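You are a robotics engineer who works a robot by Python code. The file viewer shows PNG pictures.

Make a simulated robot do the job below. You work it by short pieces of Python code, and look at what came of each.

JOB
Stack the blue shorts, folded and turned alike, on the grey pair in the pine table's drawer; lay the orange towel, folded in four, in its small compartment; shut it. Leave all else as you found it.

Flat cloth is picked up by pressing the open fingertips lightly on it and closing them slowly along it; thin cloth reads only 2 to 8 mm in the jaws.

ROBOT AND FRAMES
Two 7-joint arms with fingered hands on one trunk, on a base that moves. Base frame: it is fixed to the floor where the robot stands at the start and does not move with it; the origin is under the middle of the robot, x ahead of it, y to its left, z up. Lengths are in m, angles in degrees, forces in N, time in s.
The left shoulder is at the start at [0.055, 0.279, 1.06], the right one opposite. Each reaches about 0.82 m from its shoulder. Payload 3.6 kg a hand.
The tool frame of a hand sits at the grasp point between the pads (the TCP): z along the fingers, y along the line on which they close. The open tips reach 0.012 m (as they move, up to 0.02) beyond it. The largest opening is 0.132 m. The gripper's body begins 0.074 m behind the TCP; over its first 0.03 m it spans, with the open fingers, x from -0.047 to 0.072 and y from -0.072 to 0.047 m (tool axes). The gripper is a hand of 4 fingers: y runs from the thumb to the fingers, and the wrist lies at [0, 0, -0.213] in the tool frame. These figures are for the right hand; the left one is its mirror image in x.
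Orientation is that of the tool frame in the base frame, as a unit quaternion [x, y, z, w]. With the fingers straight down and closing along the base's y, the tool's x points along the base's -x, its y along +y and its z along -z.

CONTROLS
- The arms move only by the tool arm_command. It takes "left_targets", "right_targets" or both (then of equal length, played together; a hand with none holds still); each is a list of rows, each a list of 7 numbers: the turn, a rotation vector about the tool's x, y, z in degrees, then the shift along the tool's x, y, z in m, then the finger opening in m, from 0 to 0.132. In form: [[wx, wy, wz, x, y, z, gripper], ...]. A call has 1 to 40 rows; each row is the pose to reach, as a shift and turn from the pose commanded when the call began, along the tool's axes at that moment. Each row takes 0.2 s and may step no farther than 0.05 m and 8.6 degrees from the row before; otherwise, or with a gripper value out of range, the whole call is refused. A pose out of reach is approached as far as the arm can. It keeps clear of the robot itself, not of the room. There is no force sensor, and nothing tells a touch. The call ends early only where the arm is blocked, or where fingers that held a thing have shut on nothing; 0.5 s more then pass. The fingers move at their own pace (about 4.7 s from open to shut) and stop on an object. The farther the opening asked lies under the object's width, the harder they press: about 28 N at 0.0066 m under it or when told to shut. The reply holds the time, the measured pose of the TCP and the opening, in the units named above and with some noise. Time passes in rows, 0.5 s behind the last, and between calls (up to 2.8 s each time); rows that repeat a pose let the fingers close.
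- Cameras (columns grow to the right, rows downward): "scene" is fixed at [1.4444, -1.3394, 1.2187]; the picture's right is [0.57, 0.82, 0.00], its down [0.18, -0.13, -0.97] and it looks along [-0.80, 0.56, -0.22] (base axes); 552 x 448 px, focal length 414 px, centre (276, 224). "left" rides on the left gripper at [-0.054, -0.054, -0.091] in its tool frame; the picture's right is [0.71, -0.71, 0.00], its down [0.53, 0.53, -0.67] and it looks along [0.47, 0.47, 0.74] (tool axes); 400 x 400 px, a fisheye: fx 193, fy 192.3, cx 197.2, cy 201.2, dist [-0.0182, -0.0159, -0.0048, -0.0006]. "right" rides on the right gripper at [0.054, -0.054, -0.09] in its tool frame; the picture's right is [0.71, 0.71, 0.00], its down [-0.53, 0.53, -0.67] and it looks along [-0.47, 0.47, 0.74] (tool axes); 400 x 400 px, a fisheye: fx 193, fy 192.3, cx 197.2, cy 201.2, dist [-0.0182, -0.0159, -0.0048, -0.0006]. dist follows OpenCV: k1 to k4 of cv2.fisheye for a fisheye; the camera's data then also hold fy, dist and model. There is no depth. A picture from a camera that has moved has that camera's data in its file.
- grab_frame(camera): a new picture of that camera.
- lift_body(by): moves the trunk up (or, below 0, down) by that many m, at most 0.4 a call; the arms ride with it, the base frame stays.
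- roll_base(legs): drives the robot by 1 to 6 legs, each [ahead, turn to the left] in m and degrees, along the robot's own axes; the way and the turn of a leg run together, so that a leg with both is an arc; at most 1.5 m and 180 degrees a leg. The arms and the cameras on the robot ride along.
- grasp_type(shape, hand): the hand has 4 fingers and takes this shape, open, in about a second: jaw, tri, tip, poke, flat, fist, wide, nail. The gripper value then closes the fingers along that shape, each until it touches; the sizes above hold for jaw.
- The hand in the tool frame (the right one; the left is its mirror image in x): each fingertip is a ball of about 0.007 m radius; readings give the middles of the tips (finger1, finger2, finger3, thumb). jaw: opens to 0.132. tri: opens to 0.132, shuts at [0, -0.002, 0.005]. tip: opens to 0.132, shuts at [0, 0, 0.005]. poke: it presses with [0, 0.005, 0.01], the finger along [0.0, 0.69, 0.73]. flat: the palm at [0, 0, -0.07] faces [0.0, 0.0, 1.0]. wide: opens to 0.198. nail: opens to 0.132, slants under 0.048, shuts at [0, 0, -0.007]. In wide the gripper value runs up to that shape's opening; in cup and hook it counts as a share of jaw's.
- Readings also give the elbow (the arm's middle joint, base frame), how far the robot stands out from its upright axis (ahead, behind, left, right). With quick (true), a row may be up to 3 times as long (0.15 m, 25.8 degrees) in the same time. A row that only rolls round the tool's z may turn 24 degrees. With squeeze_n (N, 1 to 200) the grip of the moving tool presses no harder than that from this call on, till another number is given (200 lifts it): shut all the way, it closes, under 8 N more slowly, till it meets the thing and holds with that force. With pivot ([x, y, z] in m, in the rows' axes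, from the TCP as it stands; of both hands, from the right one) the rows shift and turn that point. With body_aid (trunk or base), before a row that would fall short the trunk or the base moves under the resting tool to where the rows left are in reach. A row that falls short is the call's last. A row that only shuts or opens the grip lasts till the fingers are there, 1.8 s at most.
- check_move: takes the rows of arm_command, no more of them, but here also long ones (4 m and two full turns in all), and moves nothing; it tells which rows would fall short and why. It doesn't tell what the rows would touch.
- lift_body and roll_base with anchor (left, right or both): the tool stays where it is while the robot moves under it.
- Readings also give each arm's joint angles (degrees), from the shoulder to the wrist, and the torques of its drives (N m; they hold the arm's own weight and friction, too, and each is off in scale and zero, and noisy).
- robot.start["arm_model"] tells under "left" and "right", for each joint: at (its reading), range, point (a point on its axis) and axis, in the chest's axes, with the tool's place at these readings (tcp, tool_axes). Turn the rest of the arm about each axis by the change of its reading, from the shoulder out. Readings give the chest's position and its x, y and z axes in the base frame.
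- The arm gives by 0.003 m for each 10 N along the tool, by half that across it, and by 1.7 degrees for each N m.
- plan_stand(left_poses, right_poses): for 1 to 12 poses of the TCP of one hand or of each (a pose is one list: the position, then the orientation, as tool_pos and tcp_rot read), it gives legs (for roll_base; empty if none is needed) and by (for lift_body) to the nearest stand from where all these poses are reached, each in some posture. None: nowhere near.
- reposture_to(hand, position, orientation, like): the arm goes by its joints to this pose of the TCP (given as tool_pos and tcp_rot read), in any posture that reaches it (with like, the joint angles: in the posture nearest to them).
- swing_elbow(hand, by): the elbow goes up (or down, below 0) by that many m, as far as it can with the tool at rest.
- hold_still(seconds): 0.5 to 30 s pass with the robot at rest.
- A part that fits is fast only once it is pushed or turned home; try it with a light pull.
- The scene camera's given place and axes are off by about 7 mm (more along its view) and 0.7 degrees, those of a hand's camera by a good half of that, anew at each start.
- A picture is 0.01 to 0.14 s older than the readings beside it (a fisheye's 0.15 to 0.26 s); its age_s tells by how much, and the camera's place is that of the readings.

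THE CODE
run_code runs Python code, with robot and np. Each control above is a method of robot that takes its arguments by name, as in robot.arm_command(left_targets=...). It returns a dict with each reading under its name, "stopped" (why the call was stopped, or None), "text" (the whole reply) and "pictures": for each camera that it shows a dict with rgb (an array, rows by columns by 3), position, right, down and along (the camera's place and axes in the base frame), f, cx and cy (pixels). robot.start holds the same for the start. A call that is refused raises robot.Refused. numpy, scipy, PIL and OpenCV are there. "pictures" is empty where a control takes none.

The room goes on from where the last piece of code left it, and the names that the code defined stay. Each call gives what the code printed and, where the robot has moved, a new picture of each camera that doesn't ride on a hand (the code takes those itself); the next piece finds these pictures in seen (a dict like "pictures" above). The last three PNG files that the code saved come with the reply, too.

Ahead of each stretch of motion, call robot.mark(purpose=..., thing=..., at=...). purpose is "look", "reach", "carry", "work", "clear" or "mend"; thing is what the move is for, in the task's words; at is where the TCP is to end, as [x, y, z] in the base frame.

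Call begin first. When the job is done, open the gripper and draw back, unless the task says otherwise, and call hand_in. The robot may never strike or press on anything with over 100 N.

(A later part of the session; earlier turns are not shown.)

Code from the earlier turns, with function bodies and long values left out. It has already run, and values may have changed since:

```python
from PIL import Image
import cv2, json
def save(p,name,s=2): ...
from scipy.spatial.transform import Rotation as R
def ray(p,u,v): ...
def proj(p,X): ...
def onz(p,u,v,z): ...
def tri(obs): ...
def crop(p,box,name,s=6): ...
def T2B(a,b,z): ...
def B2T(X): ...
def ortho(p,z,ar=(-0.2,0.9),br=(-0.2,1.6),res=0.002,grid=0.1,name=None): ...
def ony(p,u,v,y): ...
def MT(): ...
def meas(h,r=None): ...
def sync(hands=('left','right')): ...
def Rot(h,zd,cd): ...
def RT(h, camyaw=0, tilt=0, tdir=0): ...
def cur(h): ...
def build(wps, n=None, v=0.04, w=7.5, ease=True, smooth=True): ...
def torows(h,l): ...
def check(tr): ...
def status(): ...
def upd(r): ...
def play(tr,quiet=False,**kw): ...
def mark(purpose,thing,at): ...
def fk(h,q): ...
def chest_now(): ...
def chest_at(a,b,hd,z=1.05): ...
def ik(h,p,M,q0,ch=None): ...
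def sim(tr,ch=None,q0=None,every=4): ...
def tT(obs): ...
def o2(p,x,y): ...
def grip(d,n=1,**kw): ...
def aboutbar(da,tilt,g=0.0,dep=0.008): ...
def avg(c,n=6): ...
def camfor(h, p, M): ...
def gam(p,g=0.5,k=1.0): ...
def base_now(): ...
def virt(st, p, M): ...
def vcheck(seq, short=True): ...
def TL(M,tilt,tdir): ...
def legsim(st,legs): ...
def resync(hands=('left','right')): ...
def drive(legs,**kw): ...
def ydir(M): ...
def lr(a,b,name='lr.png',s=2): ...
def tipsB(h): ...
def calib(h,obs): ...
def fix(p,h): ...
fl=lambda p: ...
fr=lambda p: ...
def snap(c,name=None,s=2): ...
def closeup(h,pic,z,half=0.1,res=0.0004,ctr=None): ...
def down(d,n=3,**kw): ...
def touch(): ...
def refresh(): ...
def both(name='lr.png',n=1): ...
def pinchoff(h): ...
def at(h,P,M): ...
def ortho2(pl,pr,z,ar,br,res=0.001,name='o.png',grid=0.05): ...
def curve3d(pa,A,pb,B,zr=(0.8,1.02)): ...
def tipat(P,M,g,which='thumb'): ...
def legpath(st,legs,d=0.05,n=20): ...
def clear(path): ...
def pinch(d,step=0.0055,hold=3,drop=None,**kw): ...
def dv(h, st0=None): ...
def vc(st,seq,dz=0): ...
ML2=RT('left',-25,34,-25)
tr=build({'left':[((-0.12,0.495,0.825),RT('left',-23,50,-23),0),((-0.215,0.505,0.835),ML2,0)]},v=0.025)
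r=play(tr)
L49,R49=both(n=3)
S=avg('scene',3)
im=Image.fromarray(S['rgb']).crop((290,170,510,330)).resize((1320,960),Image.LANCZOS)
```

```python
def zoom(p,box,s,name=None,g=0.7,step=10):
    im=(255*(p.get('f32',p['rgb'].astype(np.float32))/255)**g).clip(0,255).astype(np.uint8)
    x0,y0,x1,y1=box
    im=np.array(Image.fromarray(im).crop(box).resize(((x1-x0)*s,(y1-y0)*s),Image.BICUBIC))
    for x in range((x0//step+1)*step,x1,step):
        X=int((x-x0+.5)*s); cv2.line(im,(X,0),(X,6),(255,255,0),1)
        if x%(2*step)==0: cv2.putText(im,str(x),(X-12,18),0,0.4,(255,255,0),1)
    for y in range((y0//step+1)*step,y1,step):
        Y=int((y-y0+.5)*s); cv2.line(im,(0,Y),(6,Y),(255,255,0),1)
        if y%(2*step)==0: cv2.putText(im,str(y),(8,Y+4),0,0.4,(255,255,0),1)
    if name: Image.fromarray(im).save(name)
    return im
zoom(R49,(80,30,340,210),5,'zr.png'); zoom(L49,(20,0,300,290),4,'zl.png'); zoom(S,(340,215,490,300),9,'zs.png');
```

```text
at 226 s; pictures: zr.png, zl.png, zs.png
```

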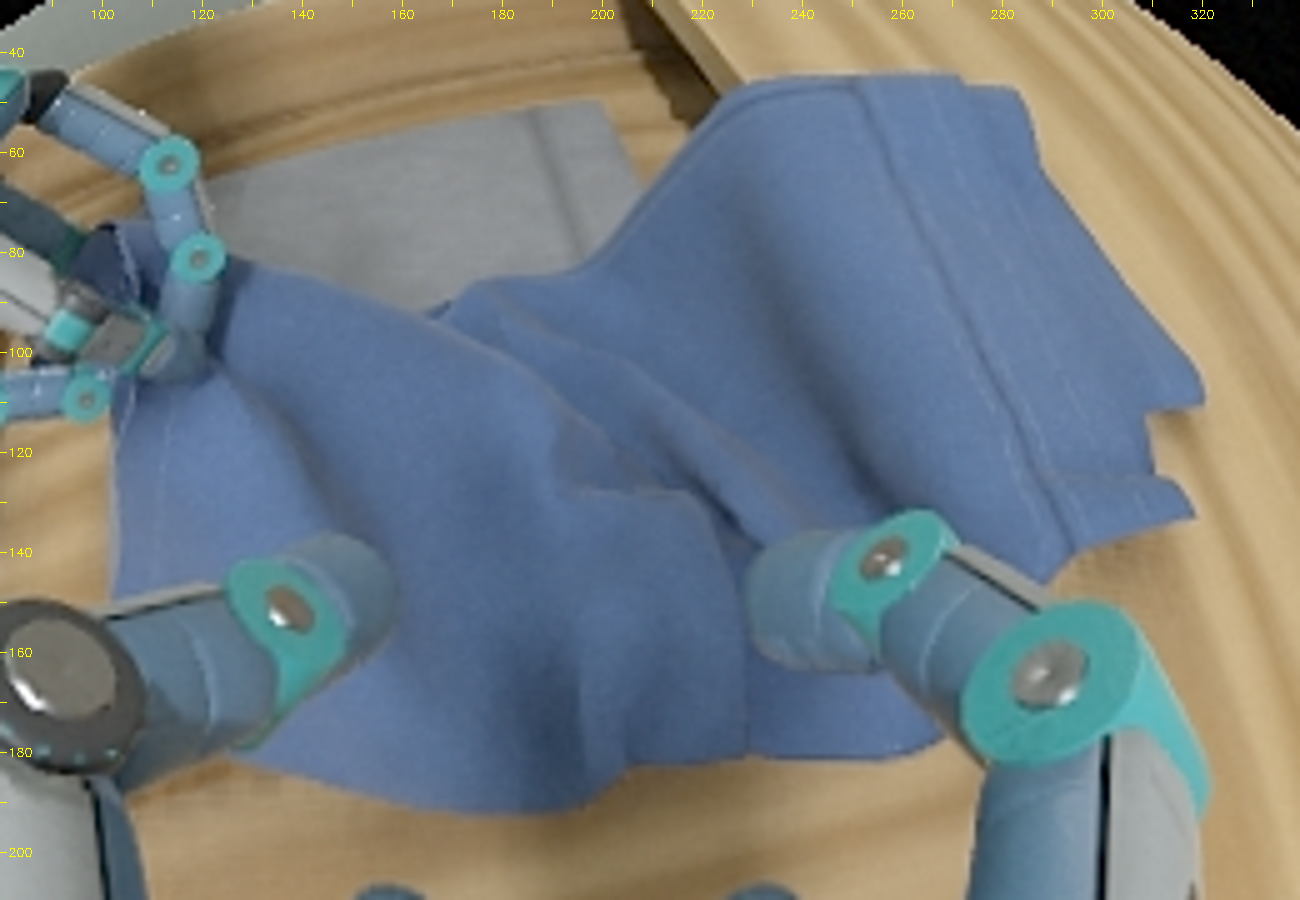

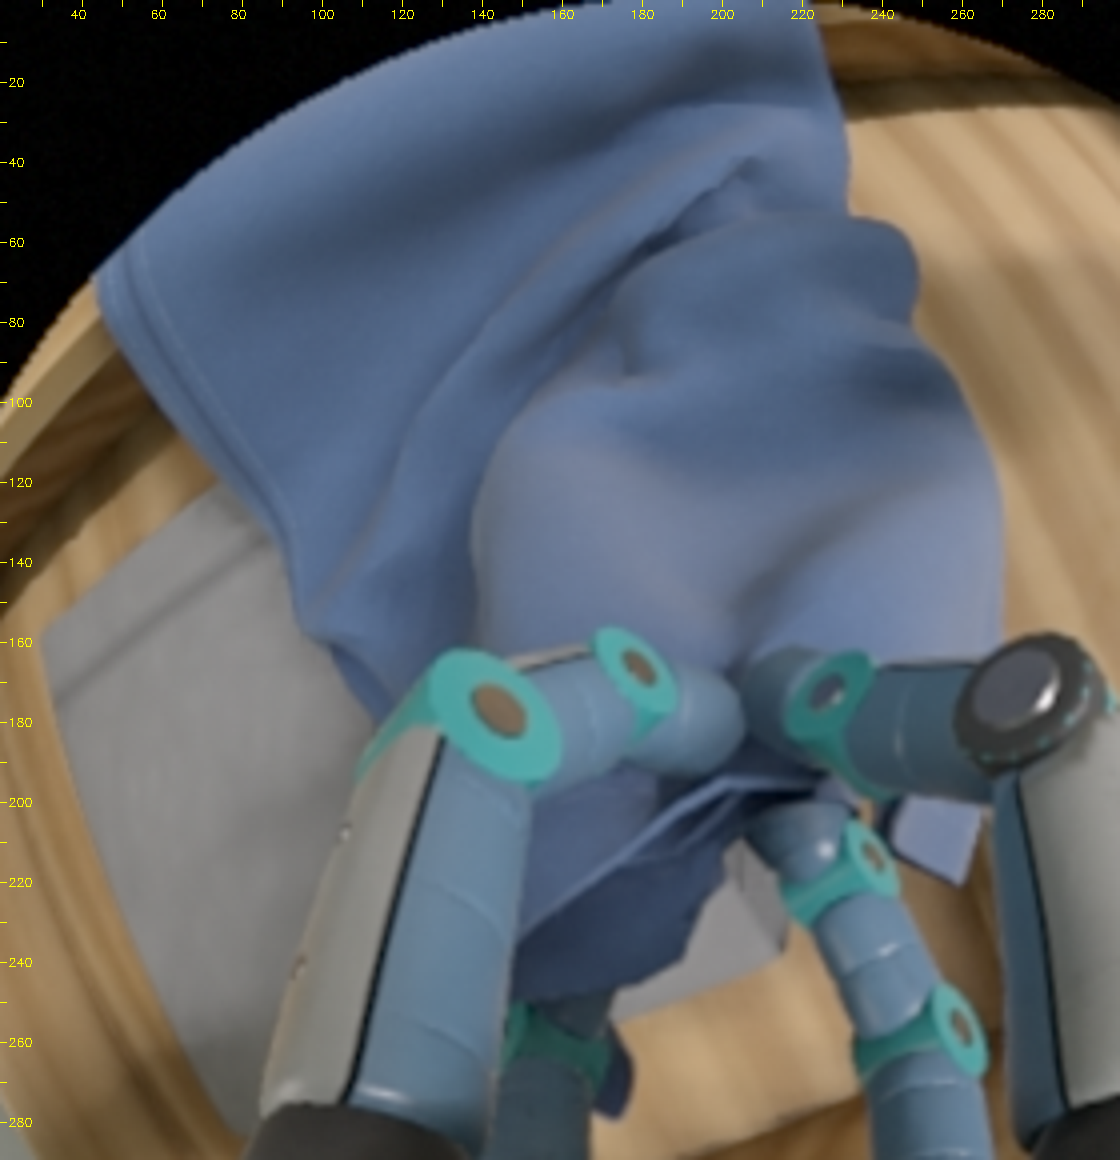

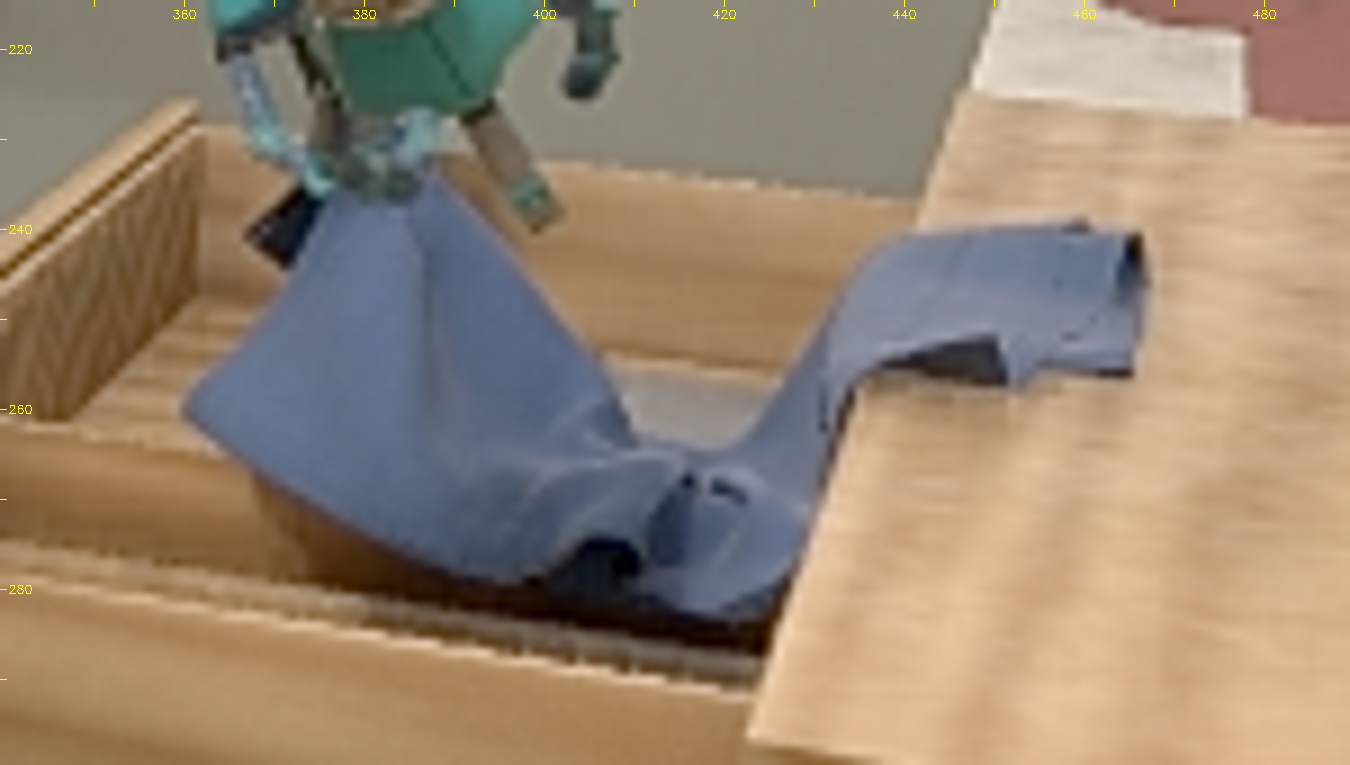

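```python
def c3(pa,A,pb,B,zr=(0.64,1.3),tr_=(0.05,2.0),pr=True):
    B=np.array(B,float); Bd=np.concatenate([np.linspace(B[i],B[i+1],40) for i in range(len(B)-1)]); out=[]
    for x,y in A:
        d=ray(pa,x,y); ts=np.linspace(*tr_,3000); X=pa['position']+ts[:,None]*d; X=X[(X[:,2]>zr[0])&(X[:,2]<zr[1])]
        uv=proj(pb,X); D=np.linalg.norm(uv[:,None]-Bd[None],axis=2).min(1); i=D.argmin(); out.append(B2T(X[i]))
        if pr: print((x,y),np.round(B2T(X[i]),3),'res %.1f'%D[i])
    return np.array(out)
Se=[(360,260),(368,267),(380,274),(388,278),(395,279.5),(400,277),(404,274.5),(410,275.5),(410.5,279),(415,282.5),(421,283.5),(427,280)]
Re=[(126,180),(140,185),(160,190),(175,192),(190,192),(198,189),(205,183),(220,182),(229,180.5),(245,181),(260,180),(268,177)]
E=c3(R49,Re,S,Se,tr_=(0.1,0.6))
print('hem corner'); tT([(L49,260,220),(S,360,260)])
for u,v in [(319,133),(320,110),(283,47),(272,45),(295,140)]: print((u,v),np.round(B2T(onz(R49,u,v,0.81)),3))
print('left edge'); 
Le=[(45,70),(65,105),(87,130),(94,155),(113,180)]
Rl=[(230,46),(215,60),(200,80),(190,84),(175,86),(166,93)]
E2=c3(L49,Le,R49,Rl,tr_=(0.1,0.6))
print([np.round(proj(S,B2T_inv) ,1) for B2T_inv in [T2B(*cur('left')[0])]])
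```

```text
(126, 180) [-0.243  0.436  0.711] res 0.0
(140, 185) [-0.222  0.422  0.705] res 0.1
(160, 190) [-0.19   0.406  0.697] res 0.1
(175, 192) [-0.167  0.398  0.692] res 0.1
(190, 192) [-0.142  0.392  0.688] res 0.1
(198, 189) [-0.127  0.394  0.686] res 0.0
(205, 183) [-0.113  0.399  0.695] res 0.0
(220, 182) [-0.09  0.39  0.71] res 0.0
(229, 180.5) [-0.071  0.393  0.695] res 0.0
(245, 181) [-0.041  0.387  0.687] res 0.1
(260, 180) [-0.02   0.379  0.704] res 0.1
(268, 177) [-0.007  0.379  0.713] res 3.6
hem corner
[-0.2784  0.458   0.7239] [[np.float64(-2.4), np.float64(-4.2)], [np.float64(-1.4), np.float64(-0.6)]]
(319, 133) [0.057 0.404 0.81 ]
(320, 110) [0.088 0.445 0.81 ]
(283, 47) [0.118 0.624 0.81 ]
(272, 45) [0.091 0.627 0.81 ]
(295, 140) [0.006 0.398 0.81 ]
left edge
(45, 70) [-0.017  0.603  0.815] res 0.1
(65, 105) [-0.044  0.617  0.754] res 0.1
(87, 130) [-0.081  0.613  0.718] res 0.1
(94, 155) [-0.119  0.617  0.714] res 0.1
(113, 180) [-0.156  0.62   0.679] res 9.5
[array([378.9, 230.8])]
at 226 s; pictures: none, as the robot has not moved
```

```python
for h in ['left','right']: print(h,[j['range'] for j in robot.start['arm_model'][h]['joints']] if 'joints' in robot.start['arm_model'][h] else robot.start['arm_model'][h])
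def ROLL(M,d): return M@R.from_euler('z',d,degrees=True).as_matrix()
for tl in [50,62,75]:
    tr=build({'left':[((-0.17,0.55,1.2),RT('left',-23,tl,-23),0)]})
    print('tilt',tl); sim(tr,every=100)
for tl in [60,80]:
  for rl in [-90,-45,0,45,90]:
    M_=ROLL(RT('right',80,tl,80),rl)
    cam=M_@np.array([0.707,-0.707,0])
    tr=build({'right':[((-0.16,0.45,0.99),M_,0.06)]})
    print('right tilt',tl,'roll',rl,'cam dir',np.round(cam,2)); sim({'right':tr['right']},every=1000)
```

```text
left {'at': [66.99, 58.71, -47.87, 95.45, -97.01, 101.6, -42.15], 'range': [[-66.0, 170.0], [-23.0, 147.0], [-147.0, 147.0], [2.0, 144.0], [-164.0, 164.0], [-115.0, 115.0], [-172.0, 172.0]], 'point': [[0.0188, 0.2146, 0.0014], [0.0373, 0.279, 0.0132], [0.1018, 0.3463, 0.0054], [0.2731, 0.4844, -0.0056], [0.3546, 0.437, 0.0156], [0.4811, 0.2957, 0.0646], [0.4854, 0.2959, 0.0097]], 'axis': [[0.0003, -0.9553, -0.2955], [0.39, -0.272, 0.8797], [-0.6892, -0.7198, 0.0829], [0.1205, -0.2267, -0.9665], [-0.6458, 0.7215, -0.2497], [0.7336, 0.677, 0.0588], [-0.0774, -0.0028, 0.997]], 'slides': [False, False, False, False, False, False, False], 'tcp': [0.4976, 0.2963, -0.1477], 'tool_axes': [[-0.997, -0.008, -0.0774], [-0.0082, 1.0, 0.0022], [0.0774, 0.0028, -0.997]]}
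right {'at': [120.02, 47.9, -108.04, 93.03, -59.11, 70.24, 147.13], 'range': [[-66.0, 170.0], [-23.0, 147.0], [-147.0, 147.0], [2.0, 144.0], [-164.0, 164.0], [-115.0, 115.0], [-172.0, 172.0]], 'point': [[0.0188, -0.2146, 0.0014], [0.0362, -0.2737, 0.0303], [0.1058, -0.3075, 0.0829], [0.285, -0.3637, 0.1981], [0.3569, -0.3001, 0.1869], [0.4618, -0.1451, 0.1293], [0.4663, -0.145, 0.0744]], 'axis': [[-0.0003, -0.9553, 0.2955], [0.5011, -0.2559, -0.8267], [0.7439, -0.3608, 0.5626], [-0.3396, 0.521, 0.7831], [0.5355, 0.7916, -0.2944], [-0.8379, 0.5416, -0.068], [0.0816, 0.0012, -0.9967]], 'slides': [False, False, False, False, False, False, False], 'tcp': [0.4792, -0.1448, -0.0829], 'tool_axes': [[-0.9967, -0.0013, -0.0816], [-0.0014, 1.0, 0.001], [0.0816, 0.0012, -0.9967]]}
tilt 50
left 0 [-0.213  0.507  0.85 ] [ 101.   10.  -85.  100. -124.   76.   48.] e 0.0 0.0 elb [-0.26  0.83  1.09]
left 10 [-0.17  0.55  1.2 ] [ 125.   29.  -61.   91. -104.   87.   26.] e 0.0 0.0 elb [-0.31  0.89  1.26]
tilt 62
left 0 [-0.213  0.507  0.85 ] [ 101.   10.  -85.  100. -124.   76.   48.] e 0.0 0.0 elb [-0.26  0.83  1.09]
left 10 [-0.17  0.55  1.2 ] [ 125.   32.  -64.  102. -116.   84.   35.] e 0.0 0.0 elb [-0.3   0.91  1.25]
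tilt 75
left 0 [-0.213  0.507  0.85 ] [ 101.   10.  -85.  101. -125.   76.   49.] e 0.0 0.0 elb [-0.26  0.83  1.09]
left 10 [-0.17  0.55  1.2 ] [ 124.   33.  -68.  111. -132.   83.   45.] e 0.0 0.0 elb [-0.3   0.91  1.25]
right tilt 60 roll -90 cam dir [-0.98  0.17  0.  ]
right 0 [-0.146  0.344  0.904] [  56.   88.  -57.  104.  -40.   50. -116.] e 0.0 0.0 elb [-0.45  0.07  1.08]
right 13 [-0.16  0.45  0.99] [  44.   63.  -18.  111.  -66.   66. -170.] e 0.0 0.0 elb [-0.4   0.11  0.97]
right tilt 60 roll -45 cam dir [-0.63  0.47  0.61]
right 0 [-0.146  0.347  0.906] [  56.   88.  -57.  104.  -40.   50. -115.] e 0.0 0.0 elb [-0.45  0.07  1.08]
right 7 [-0.16  0.45  0.99] [  61.   80.  -47.  112.  -45.   48. -139.] e 0.0 0.0 elb [-0.41  0.08  1.07]
right tilt 60 roll 0 cam dir [0.09 0.49 0.87]
right 0 [-0.147  0.35   0.909] [  57.   88.  -57.  104.  -39.   50. -112.] e 0.0 0.0 elb [-0.45  0.07  1.08]
right 5 [-0.16  0.45  0.99] [ 67.  83. -56. 112. -40.  45. -99.] e 0.0 0.0 elb [-0.42  0.08  1.09]
right tilt 60 roll 45 cam dir [0.76 0.23 0.61]
right 0 [-0.146  0.347  0.906] [  57.   88.  -58.  104.  -39.   50. -110.] e 0.0 0.0 elb [-0.45  0.07  1.08]
right 7 [-0.16  0.45  0.99] [ 74.  84. -64. 112. -35.  43. -58.] e 0.0 0.0 elb [-0.42  0.09  1.11]
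right tilt 60 roll 90 cam dir [ 0.98 -0.17  0.  ]
right 0 [-0.146  0.344  0.904] [  57.   88.  -58.  103.  -39.   50. -110.] e 0.0 0.0 elb [-0.45  0.07  1.08]
right 13 [-0.16  0.45  0.99] [ 80.  85. -73. 112. -31.  41. -17.] e 0.0 0.0 elb [-0.42  0.09  1.12]
right tilt 80 roll -90 cam dir [-0.98  0.17  0.  ]
right 0 [-0.146  0.343  0.903] [  55.   88.  -57.  104.  -39.   49. -116.] e 0.0 0.0 elb [-0.45  0.07  1.08]
right 14 [-0.16  0.45  0.99] [  36.   14.   23.  111.  -90.  101. -170.] e 2.6 1.2 elb [-0.38  0.29  0.81]
right tilt 80 roll -45 cam dir [-0.67  0.24  0.7 ]
right 0 [-0.146  0.346  0.905] [  55.   88.  -56.  104.  -39.   49. -116.] e 0.0 0.0 elb [-0.45  0.07  1.08]
right 8 [-0.16  0.45  0.99] [  42.   75.  -34.  110.  -29.   42. -161.] e 0.0 0.0 elb [-0.43  0.08  1.01]
right tilt 80 roll 0 cam dir [0.03 0.17 0.98]
right 0 [-0.147  0.35   0.909] [  55.   88.  -56.  104.  -37.   49. -115.] e 0.0 0.0 elb [-0.45  0.07  1.08]
right 5 [-0.16  0.45  0.99] [  48.   79.  -44.  111.  -19.   40. -124.] e 0.0 0.0 elb [-0.43  0.08  1.03]
right tilt 80 roll 45 cam dir [ 0.72 -0.    0.7 ]
right 0 [-0.146  0.346  0.905] [  56.   87.  -57.  103.  -38.   51. -112.] e 0.0 0.0 elb [-0.45  0.07  1.08]
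right 8 [-0.16  0.45  0.99] [ 55.  82. -54. 111. -11.  38. -87.] e 0.0 0.0 elb [-0.43  0.08  1.06]
right tilt 80 roll 90 cam dir [ 0.98 -0.17  0.  ]
right 0 [-0.146  0.344  0.904] [  56.   87.  -58.  103.  -39.   51. -111.] e 0.0 0.0 elb [-0.45  0.07  1.08]
right 13 [-0.16  0.45  0.99] [ 62.  84. -63. 111.  -3.  38. -49.] e 0.0 0.0 elb [-0.43  0.08  1.08]
at 226 s; pictures: none, as the robot has not moved
```

```python
MR90=ROLL(RT('right',85,72,85),90)
ML3=RT('left',-23,45,-23)
tr=build({'left':[((-0.17,0.53,1.0),RT('left',-24,38,-24),0),((-0.16,0.56,1.22),ML3,0)],'right':[((-0.155,0.32,0.94),ROLL(RT('right',80,61,80),42),0.07),((-0.16,0.33,0.995),MR90,0.08)]},v=0.025)
r=check(tr)
if 'every row' in r['text']:
    mark('work','blue shorts',(-0.16,0.56,1.22))
    r=play(tr); print(r['left_fingertips'],r['stopped'])
    L50,R50=both(n=1); L50,R50=both(n=3)
    S=avg('scene',3); zoom(S,(330,110,490,300),5,'zs.png')
```

```text
every row is in reach
left fingertips at the last pose, as now bent (base frame): [[0.415, -0.033, 1.222], [0.407, -0.031, 1.211], [0.408, -0.044, 1.216], [0.42, -0.046, 1.223]]
right fingertips at the last pose, as now bent (base frame): [[0.552, -0.228, 0.968], [0.506, -0.251, 0.969], [0.499, -0.237, 1.017], [0.545, -0.215, 1.017]]
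left T [-0.1585  0.5603  1.22  ] err [0.0015 0.0003 0.    ] rerr 0.1 gap 0.0172 q [127.2, 28.6, -59.5, 82.2, -97.8, 89.5, 17.5] elb [-0.3119  0.8874  1.265 ]
right T [-0.1601  0.3297  0.994 ] err [-0.0001 -0.0003 -0.001 ] rerr 0.3 gap 0.0786 q [60.7, 91.1, -60.8, 94.5, -8.9, 65.6, -45.7] elb [-0.459   0.0669  1.0989]
base [-0.6194  0.6388] hd -0.1 chest [-0.6019  0.6384  1.0522] t 231.0
[[-0.0069, 0.0, 0.001], [-0.0004, 0.0128, 0.004], [0.0071, -0.0005, -0.0002], [-0.0007, -0.0107, 0.0038]] None
at 233 s; pictures: scene, lr.png, zs.png
```

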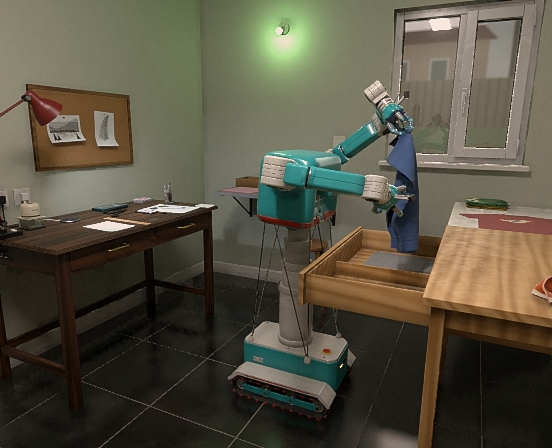

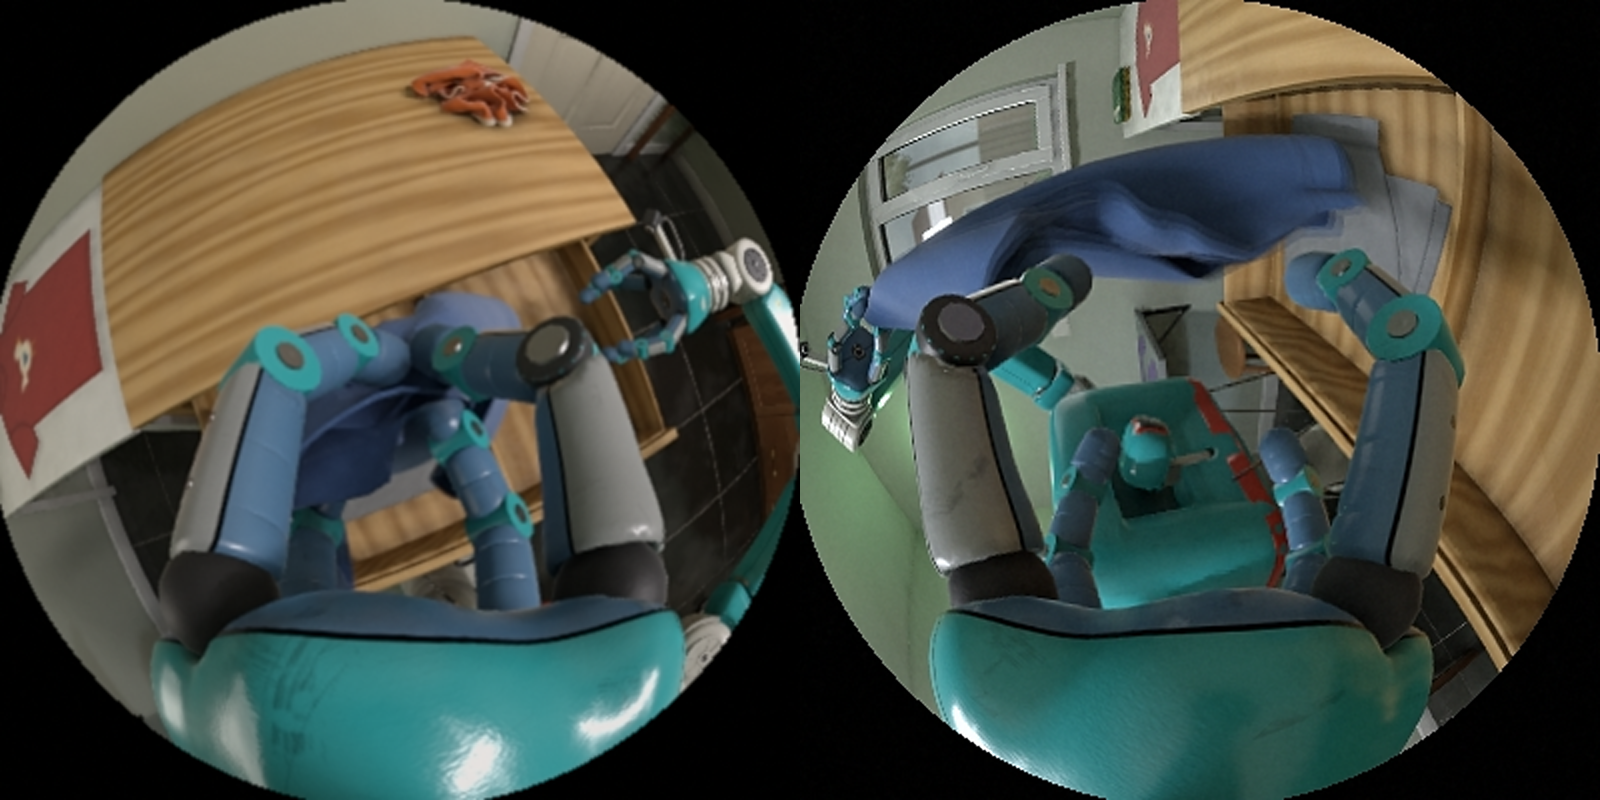

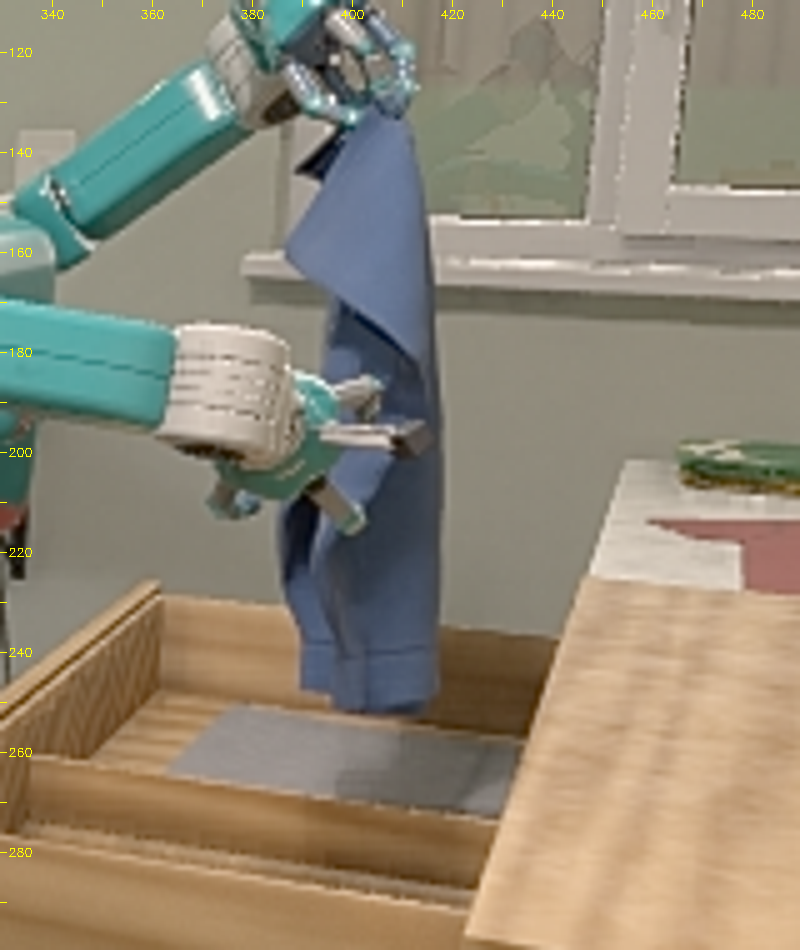

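```python
R50=avg('right',6); S=avg('scene',5); L50=avg('left',3)
def persp(p,ctr,up=(0,0,1),f=700,W=900,H=1200,g=0.6):
    # virtual pinhole view from camera p looking at table point ctr
    C=p['position']; z=T2B(*ctr)-C; z/=np.linalg.norm(z); u=MT()@np.array(up,float); x=np.cross(z,u); x/=np.linalg.norm(x); y=np.cross(z,x)
    U,V=np.meshgrid(np.arange(W)-W/2,np.arange(H)-H/2)
    D=z+U[...,None]/f*x+V[...,None]/f*y
    uv=proj(p,C+D).astype(np.float32)
    src=(255*(p.get('f32',p['rgb'].astype(np.float32))/255)**g).clip(0,255).astype(np.uint8)
    im=cv2.remap(src,uv[...,0],uv[...,1],cv2.INTER_CUBIC)
    return dict(rgb=np.ascontiguousarray(im),position=C,right=x,down=y,along=z,f=f,cx=W/2,cy=H/2)
def showv(v,name,step=100):
    im=v['rgb'].copy()
    for x in range(step,im.shape[1],step): cv2.line(im,(x,0),(x,8),(255,255,0),1); cv2.putText(im,str(x),(x-12,22),0,0.45,(255,255,0),1)
    for y in range(step,im.shape[0],step): cv2.line(im,(0,y),(8,y),(255,255,0),1); cv2.putText(im,str(y),(10,y+4),0,0.45,(255,255,0),1)
    Image.fromarray(im).save(name)
VR=persp(R50,(-0.15,0.55,0.98),f=600,W=700,H=1200); showv(VR,'vr.png')
zoom(S,(370,115,440,265),8,'zs.png',g=0.6);
print(B2T(R50['position']))
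```

```text
[-0.0944  0.2387  1.0199]
at 237 s; pictures: vr.png, zs.png
```

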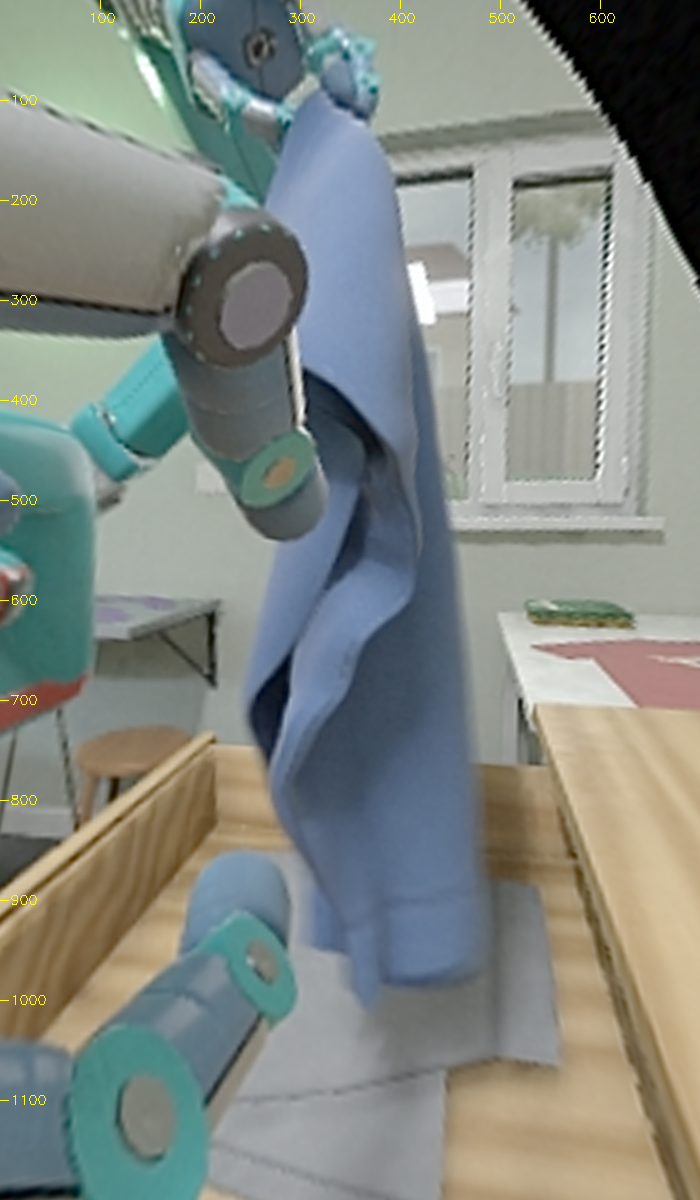

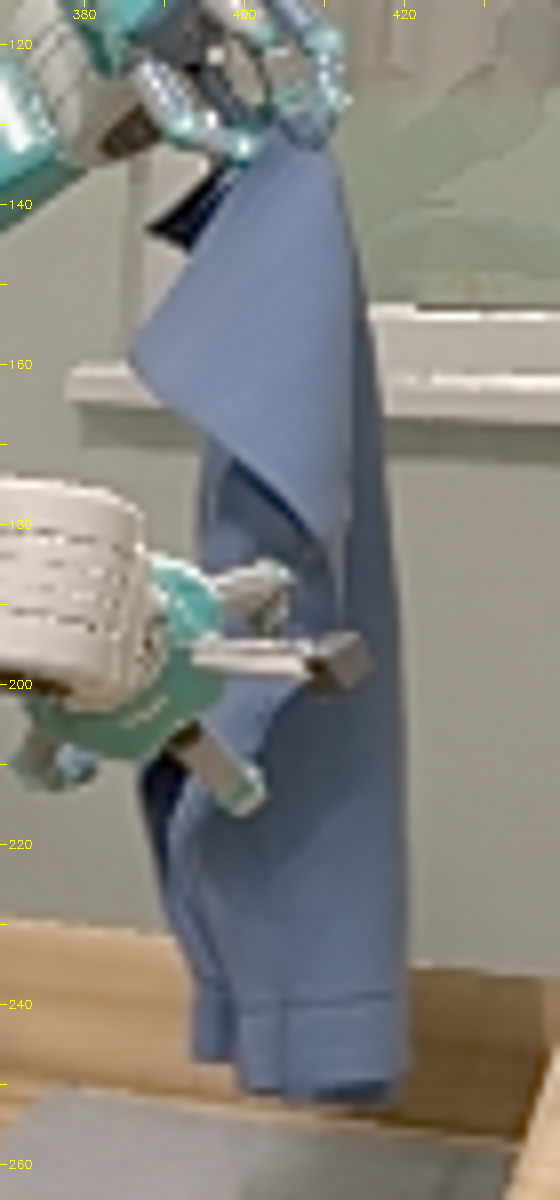

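```python
print('scene cam',B2T(S['position']))
print('lower apex'); tT([(VR,248,712),(S,386.5,212)])
print('waist corner top'); tT([(VR,365,1008),(S,400,251)])
print('top edge')
St=[(386,159),(398,171),(410,182),(412.5,188),(412.5,195),(408,200),(403,206),(398,212),(393,220),(392,226)]
E=c3(VR,[(310,372),(350,400),(385,445),(405,490),(416,540),(412,595),(365,640),(345,700),(310,735),(292,780)],S,St,tr_=(0.1,0.6))
# left camera overlay of candidate points
im=zoom(L50,(150,120,330,260),6,None,g=0.7)
for X in E:
    u,v=proj(L50,T2B(*X)); cv2.circle(im,(int((u-150+.5)*6),int((v-120+.5)*6)),4,(255,0,0),1)
Image.fromarray(im).save('zl.png')
for z in [1.0]:
  for b in [0.44,0.47,0.50,0.53]:
    for x,y in [(416,560),(335,560)]:
        d=ray(VR,x,y); C=VR['position']; t=(b-B2T(C)[1])/(MT().T@d)[1]; print(b,(x,y),np.round(B2T(C+t*d),3))
```

```text
scene cam [ 0.0684 -1.0854  1.2187]
lower apex
[-0.2007  0.5414  0.9111] [[np.float64(7.9), np.float64(12.9)], [np.float64(-1.1), np.float64(-1.8)]]
waist corner top
[-0.1369  0.5366  0.7544] [[np.float64(4.0), np.float64(0.5)], [np.float64(-0.6), np.float64(-0.1)]]
top edge
(310, 372) [-0.145  0.443  1.071] res 0.1
(350, 400) [-0.13   0.437  1.06 ] res 0.1
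(385, 445) [-0.12   0.454  1.048] res 0.1
(405, 490) [-0.118  0.507  1.035] res 0.2
(416, 540) [-0.119  0.597  1.011] res 0.1
(412, 595) [-0.138  0.833  0.95 ] res 0.5
(365, 640) [-0.183  0.821  0.905] res 5.1
(345, 700) [-0.2    0.804  0.848] res 1.4
(310, 735) [-0.159  0.496  0.924] res 4.0
(292, 780) [-0.146  0.421  0.936] res 3.3
0.44 (416, 560) [-0.108  0.44   1.008]
0.44 (335, 560) [-0.136  0.44   1.008]
0.47 (416, 560) [-0.11   0.47   1.006]
0.47 (335, 560) [-0.142  0.47   1.006]
0.5 (416, 560) [-0.112  0.5    1.005]
0.5 (335, 560) [-0.148  0.5    1.004]
0.53 (416, 560) [-0.114  0.53   1.003]
0.53 (335, 560) [-0.154  0.53   1.002]
at 237 s; pictures: zl.png
```

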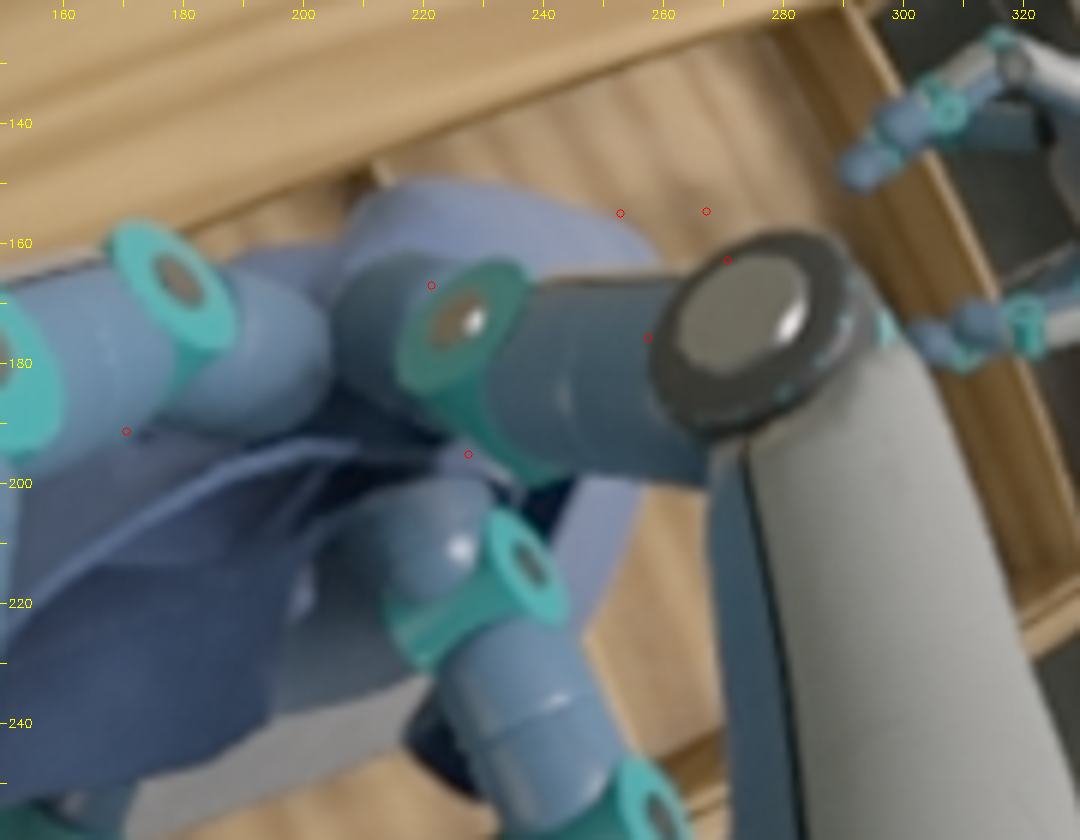

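```python
zoom(L50,(130,130,300,310),6,'zl.png',g=0.55)
for uv in [(243,228),(238,240),(230,252)]:
    tT([(L50,*uv),(S,385.7,159.5)])
print(B2T(L50['position']))
# scene camera check with left TCP
print(proj(S,T2B(*cur('left')[0])))
```

```text
[-0.2075  0.526   1.108 ] [[np.float64(0.5), np.float64(0.6)], [np.float64(0.2), np.float64(0.1)]]
[-0.2138  0.5376  1.1081] [[np.float64(-1.5), np.float64(-2.5)], [np.float64(-0.9), np.float64(-0.2)]]
[-0.2197  0.5522  1.108 ] [[np.float64(-3.1), np.float64(-5.0)], [np.float64(-1.8), np.float64(-0.5)]]
[-0.1704  0.5666  1.3289]
[402.2308 129.1521]
at 237 s; pictures: zl.png
```

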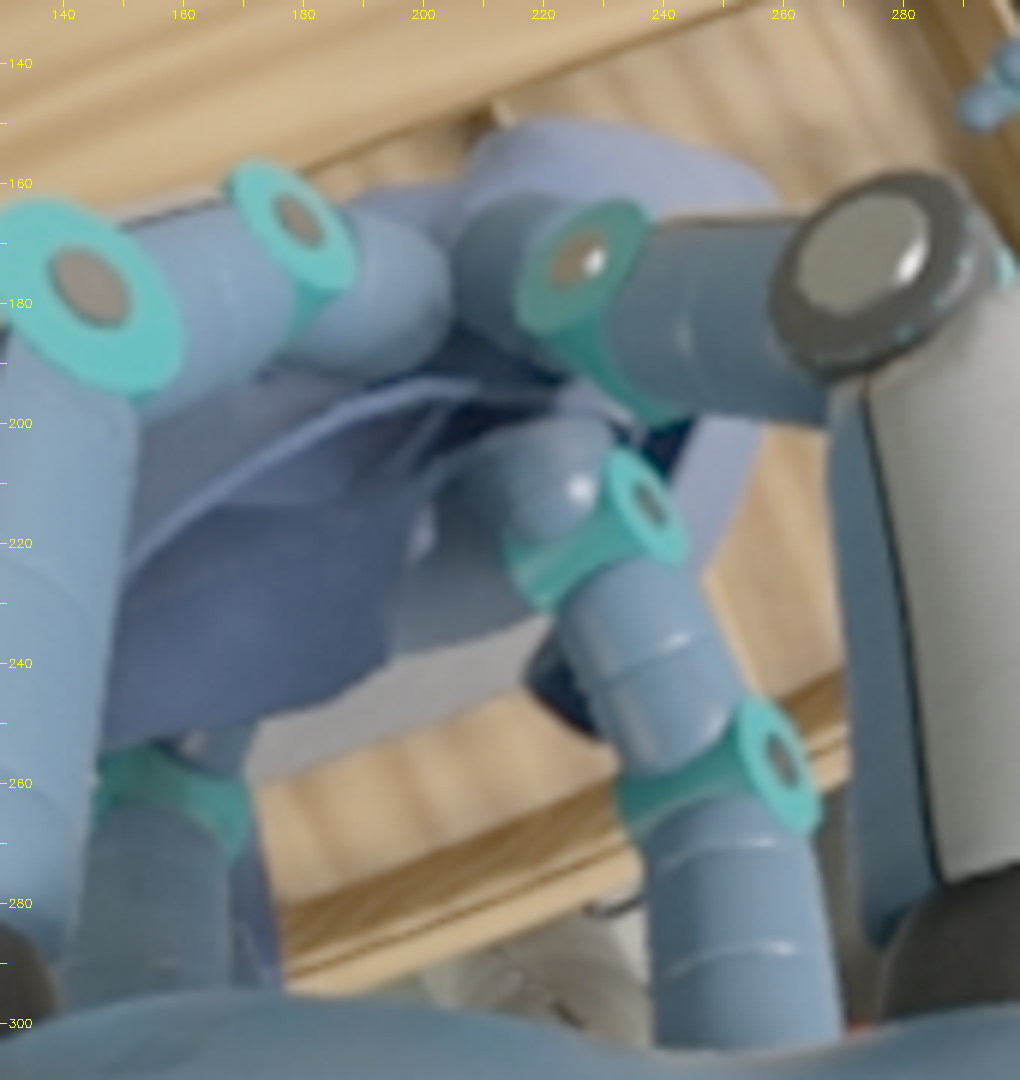

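```python
MR45=ROLL(RT('right',88,80,88),35)
tr=build({'right':[((-0.18,0.435,0.93),MR45,0.08)]})
r=check(tr); sim(tr,every=100)
if 'every row' in r['text']:
    mark('reach','blue shorts (open side)',(-0.15,0.54,1.0))
    play(tr)
    R51=avg('right',2); R51=avg('right',5); S51=avg('scene',3); L51=avg('left',3); lr(L51,R51,'lr.png')
    VR1=persp(R51,(-0.15,0.55,0.93),f=450,W=800,H=1100); showv(VR1,'vr.png'); print(B2T(R51['position']))
```

```text
every row is in reach
right fingertips at the last pose, as now bent (base frame): [[0.494, -0.13, 0.937], [0.466, -0.156, 0.884], [0.416, -0.175, 0.921], [0.444, -0.149, 0.973]]
right 0 [-0.161  0.335  0.992] [ 60.  91. -60.  95.  -9.  64. -49.] e 0.0 0.0 elb [-0.46  0.07  1.1 ]
right 9 [-0.18   0.435  0.93 ] [  45.   77.  -50.  105.  -15.   50. -103.] e 0.0 0.0 elb [-0.43  0.08  1.02]
left T [-0.1586  0.5602  1.2198] err [ 0.0014  0.0002 -0.0002] rerr 0.1 gap 0.0172 q [127.1, 28.6, -59.6, 82.4, -97.9, 89.5, 17.7] elb [-0.3113  0.8882  1.265 ]
right T [-0.1795  0.4352  0.9295] err [ 0.0005  0.0002 -0.0005] rerr 0.0 gap 0.0786 q [47.2, 77.5, -52.5, 104.9, -13.0, 50.0, -104.8] elb [-0.4313  0.0783  1.023 ]
base [-0.6194  0.6388] hd -0.1 chest [-0.6021  0.6384  1.0527] t 239.8
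[-0.1386  0.3564  1.0027]
at 240 s; pictures: scene, lr.png, vr.png
```

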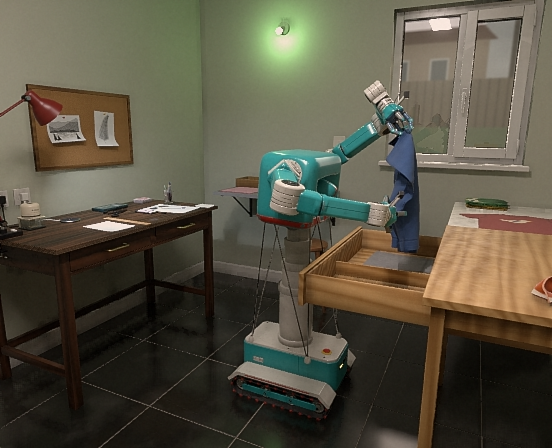

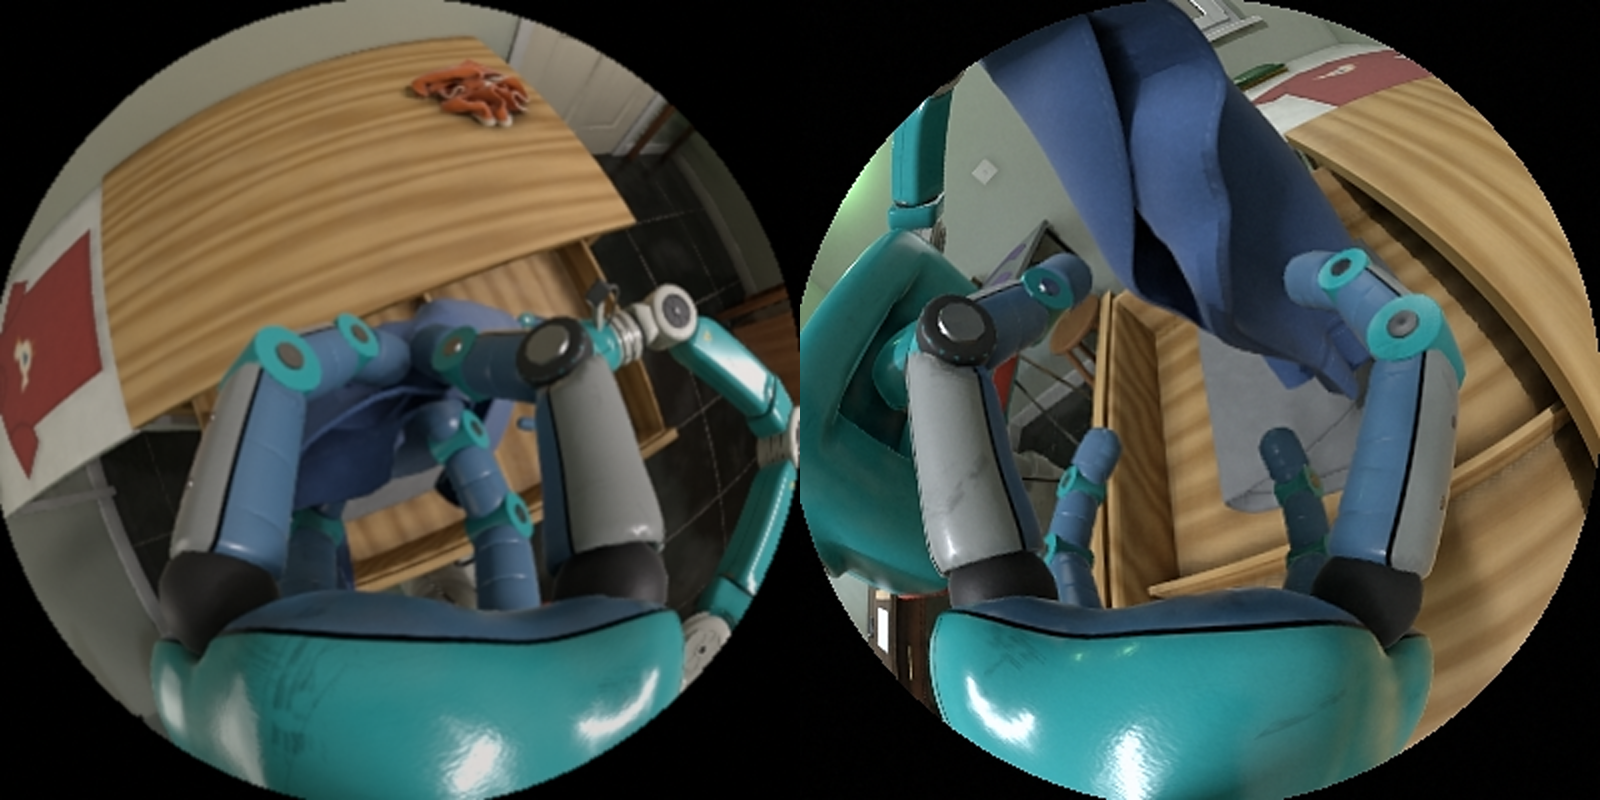

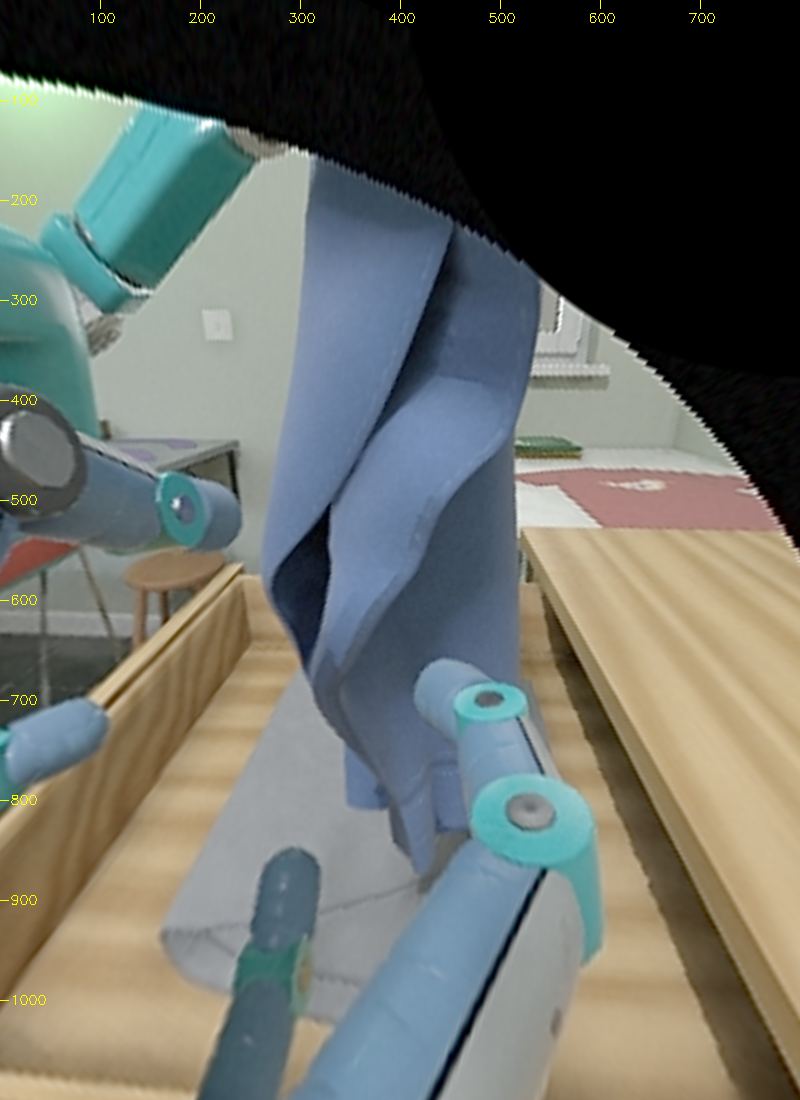

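```python
top1=[(537,280),(530,340),(518,410),(503,447),(455,480),(432,525),(417,570),(375,625),(345,670),(338,700)]
top0=[(385,445),(405,490),(416,540),(412,595),(365,640),(352,670),(345,700),(310,735),(292,780),(292,800)]
low1=[(455,225),(435,280),(410,335),(385,400),(355,465),(325,510),(285,555),(272,585),(285,625),(303,665)]
low0=[(365,450),(360,480),(345,530),(325,585),(300,635),(285,660),(258,690),(249,712),(255,735),(268,765)]
print('top'); Et=c3(VR1,top1,VR,top0,tr_=(0.08,0.35))
print('low'); El=c3(VR1,low1,VR,low0,tr_=(0.08,0.35))
tT([(VR1,503,447),(VR,412,597)]); tT([(VR1,417,570),(VR,345,700)]); tT([(VR1,271,585),(VR,249,710)]); tT([(VR1,424,876),(VR,366,1008)]); tT([(VR1,348,805),(VR,303,945)])
zoom(S51,(370,115,440,265),8,'zs.png',g=0.6);
```

```text
top
(537, 280) [-0.113  0.48   1.025] res 0.5
(530, 340) [-0.111  0.492  1.013] res 0.6
(518, 410) [-0.113  0.493  0.995] res 0.3
(503, 447) [-0.118  0.484  0.986] res 0.1
(455, 480) [-0.129  0.5    0.973] res 0.6
(432, 525) [-0.137  0.489  0.961] res 0.3
(417, 570) [-0.141  0.49   0.946] res 0.2
(375, 625) [-0.154  0.479  0.932] res 0.6
(345, 670) [-0.167  0.494  0.903] res 0.1
(338, 700) [-0.169  0.487  0.896] res 7.1
low
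(455, 225) [-0.133  0.476  1.035] res 0.1
(435, 280) [-0.137  0.483  1.026] res 0.1
(410, 335) [-0.144  0.502  1.015] res 0.4
(385, 400) [-0.152  0.509  0.997] res 0.5
(355, 465) [-0.164  0.513  0.975] res 0.4
(325, 510) [-0.181  0.54   0.951] res 0.2
(285, 555) [-0.212  0.573  0.917] res 0.1
(272, 585) [-0.2    0.518  0.926] res 7.3
(285, 625) [-0.17   0.445  0.951] res 1.9
(303, 665) [-0.166  0.441  0.942] res 0.0
[-0.1141  0.5054  0.9853] [[np.float64(0.8), np.float64(-7.6)], [np.float64(-0.4), np.float64(5.3)]]
[-0.1416  0.494   0.9431] [[np.float64(-1.8), np.float64(2.6)], [np.float64(1.4), np.float64(-1.9)]]
[-0.1946  0.5088  0.9302] [[np.float64(5.3), np.float64(0.0)], [np.float64(-4.0), np.float64(-0.3)]]
[-0.1347  0.5019  0.7846] [[np.float64(2.4), np.float64(-1.3)], [np.float64(-2.4), np.float64(1.0)]]
[-0.1754  0.534   0.7889] [[np.float64(3.4), np.float64(-1.1)], [np.float64(-3.3), np.float64(0.7)]]
at 240 s; pictures: zs.png
```

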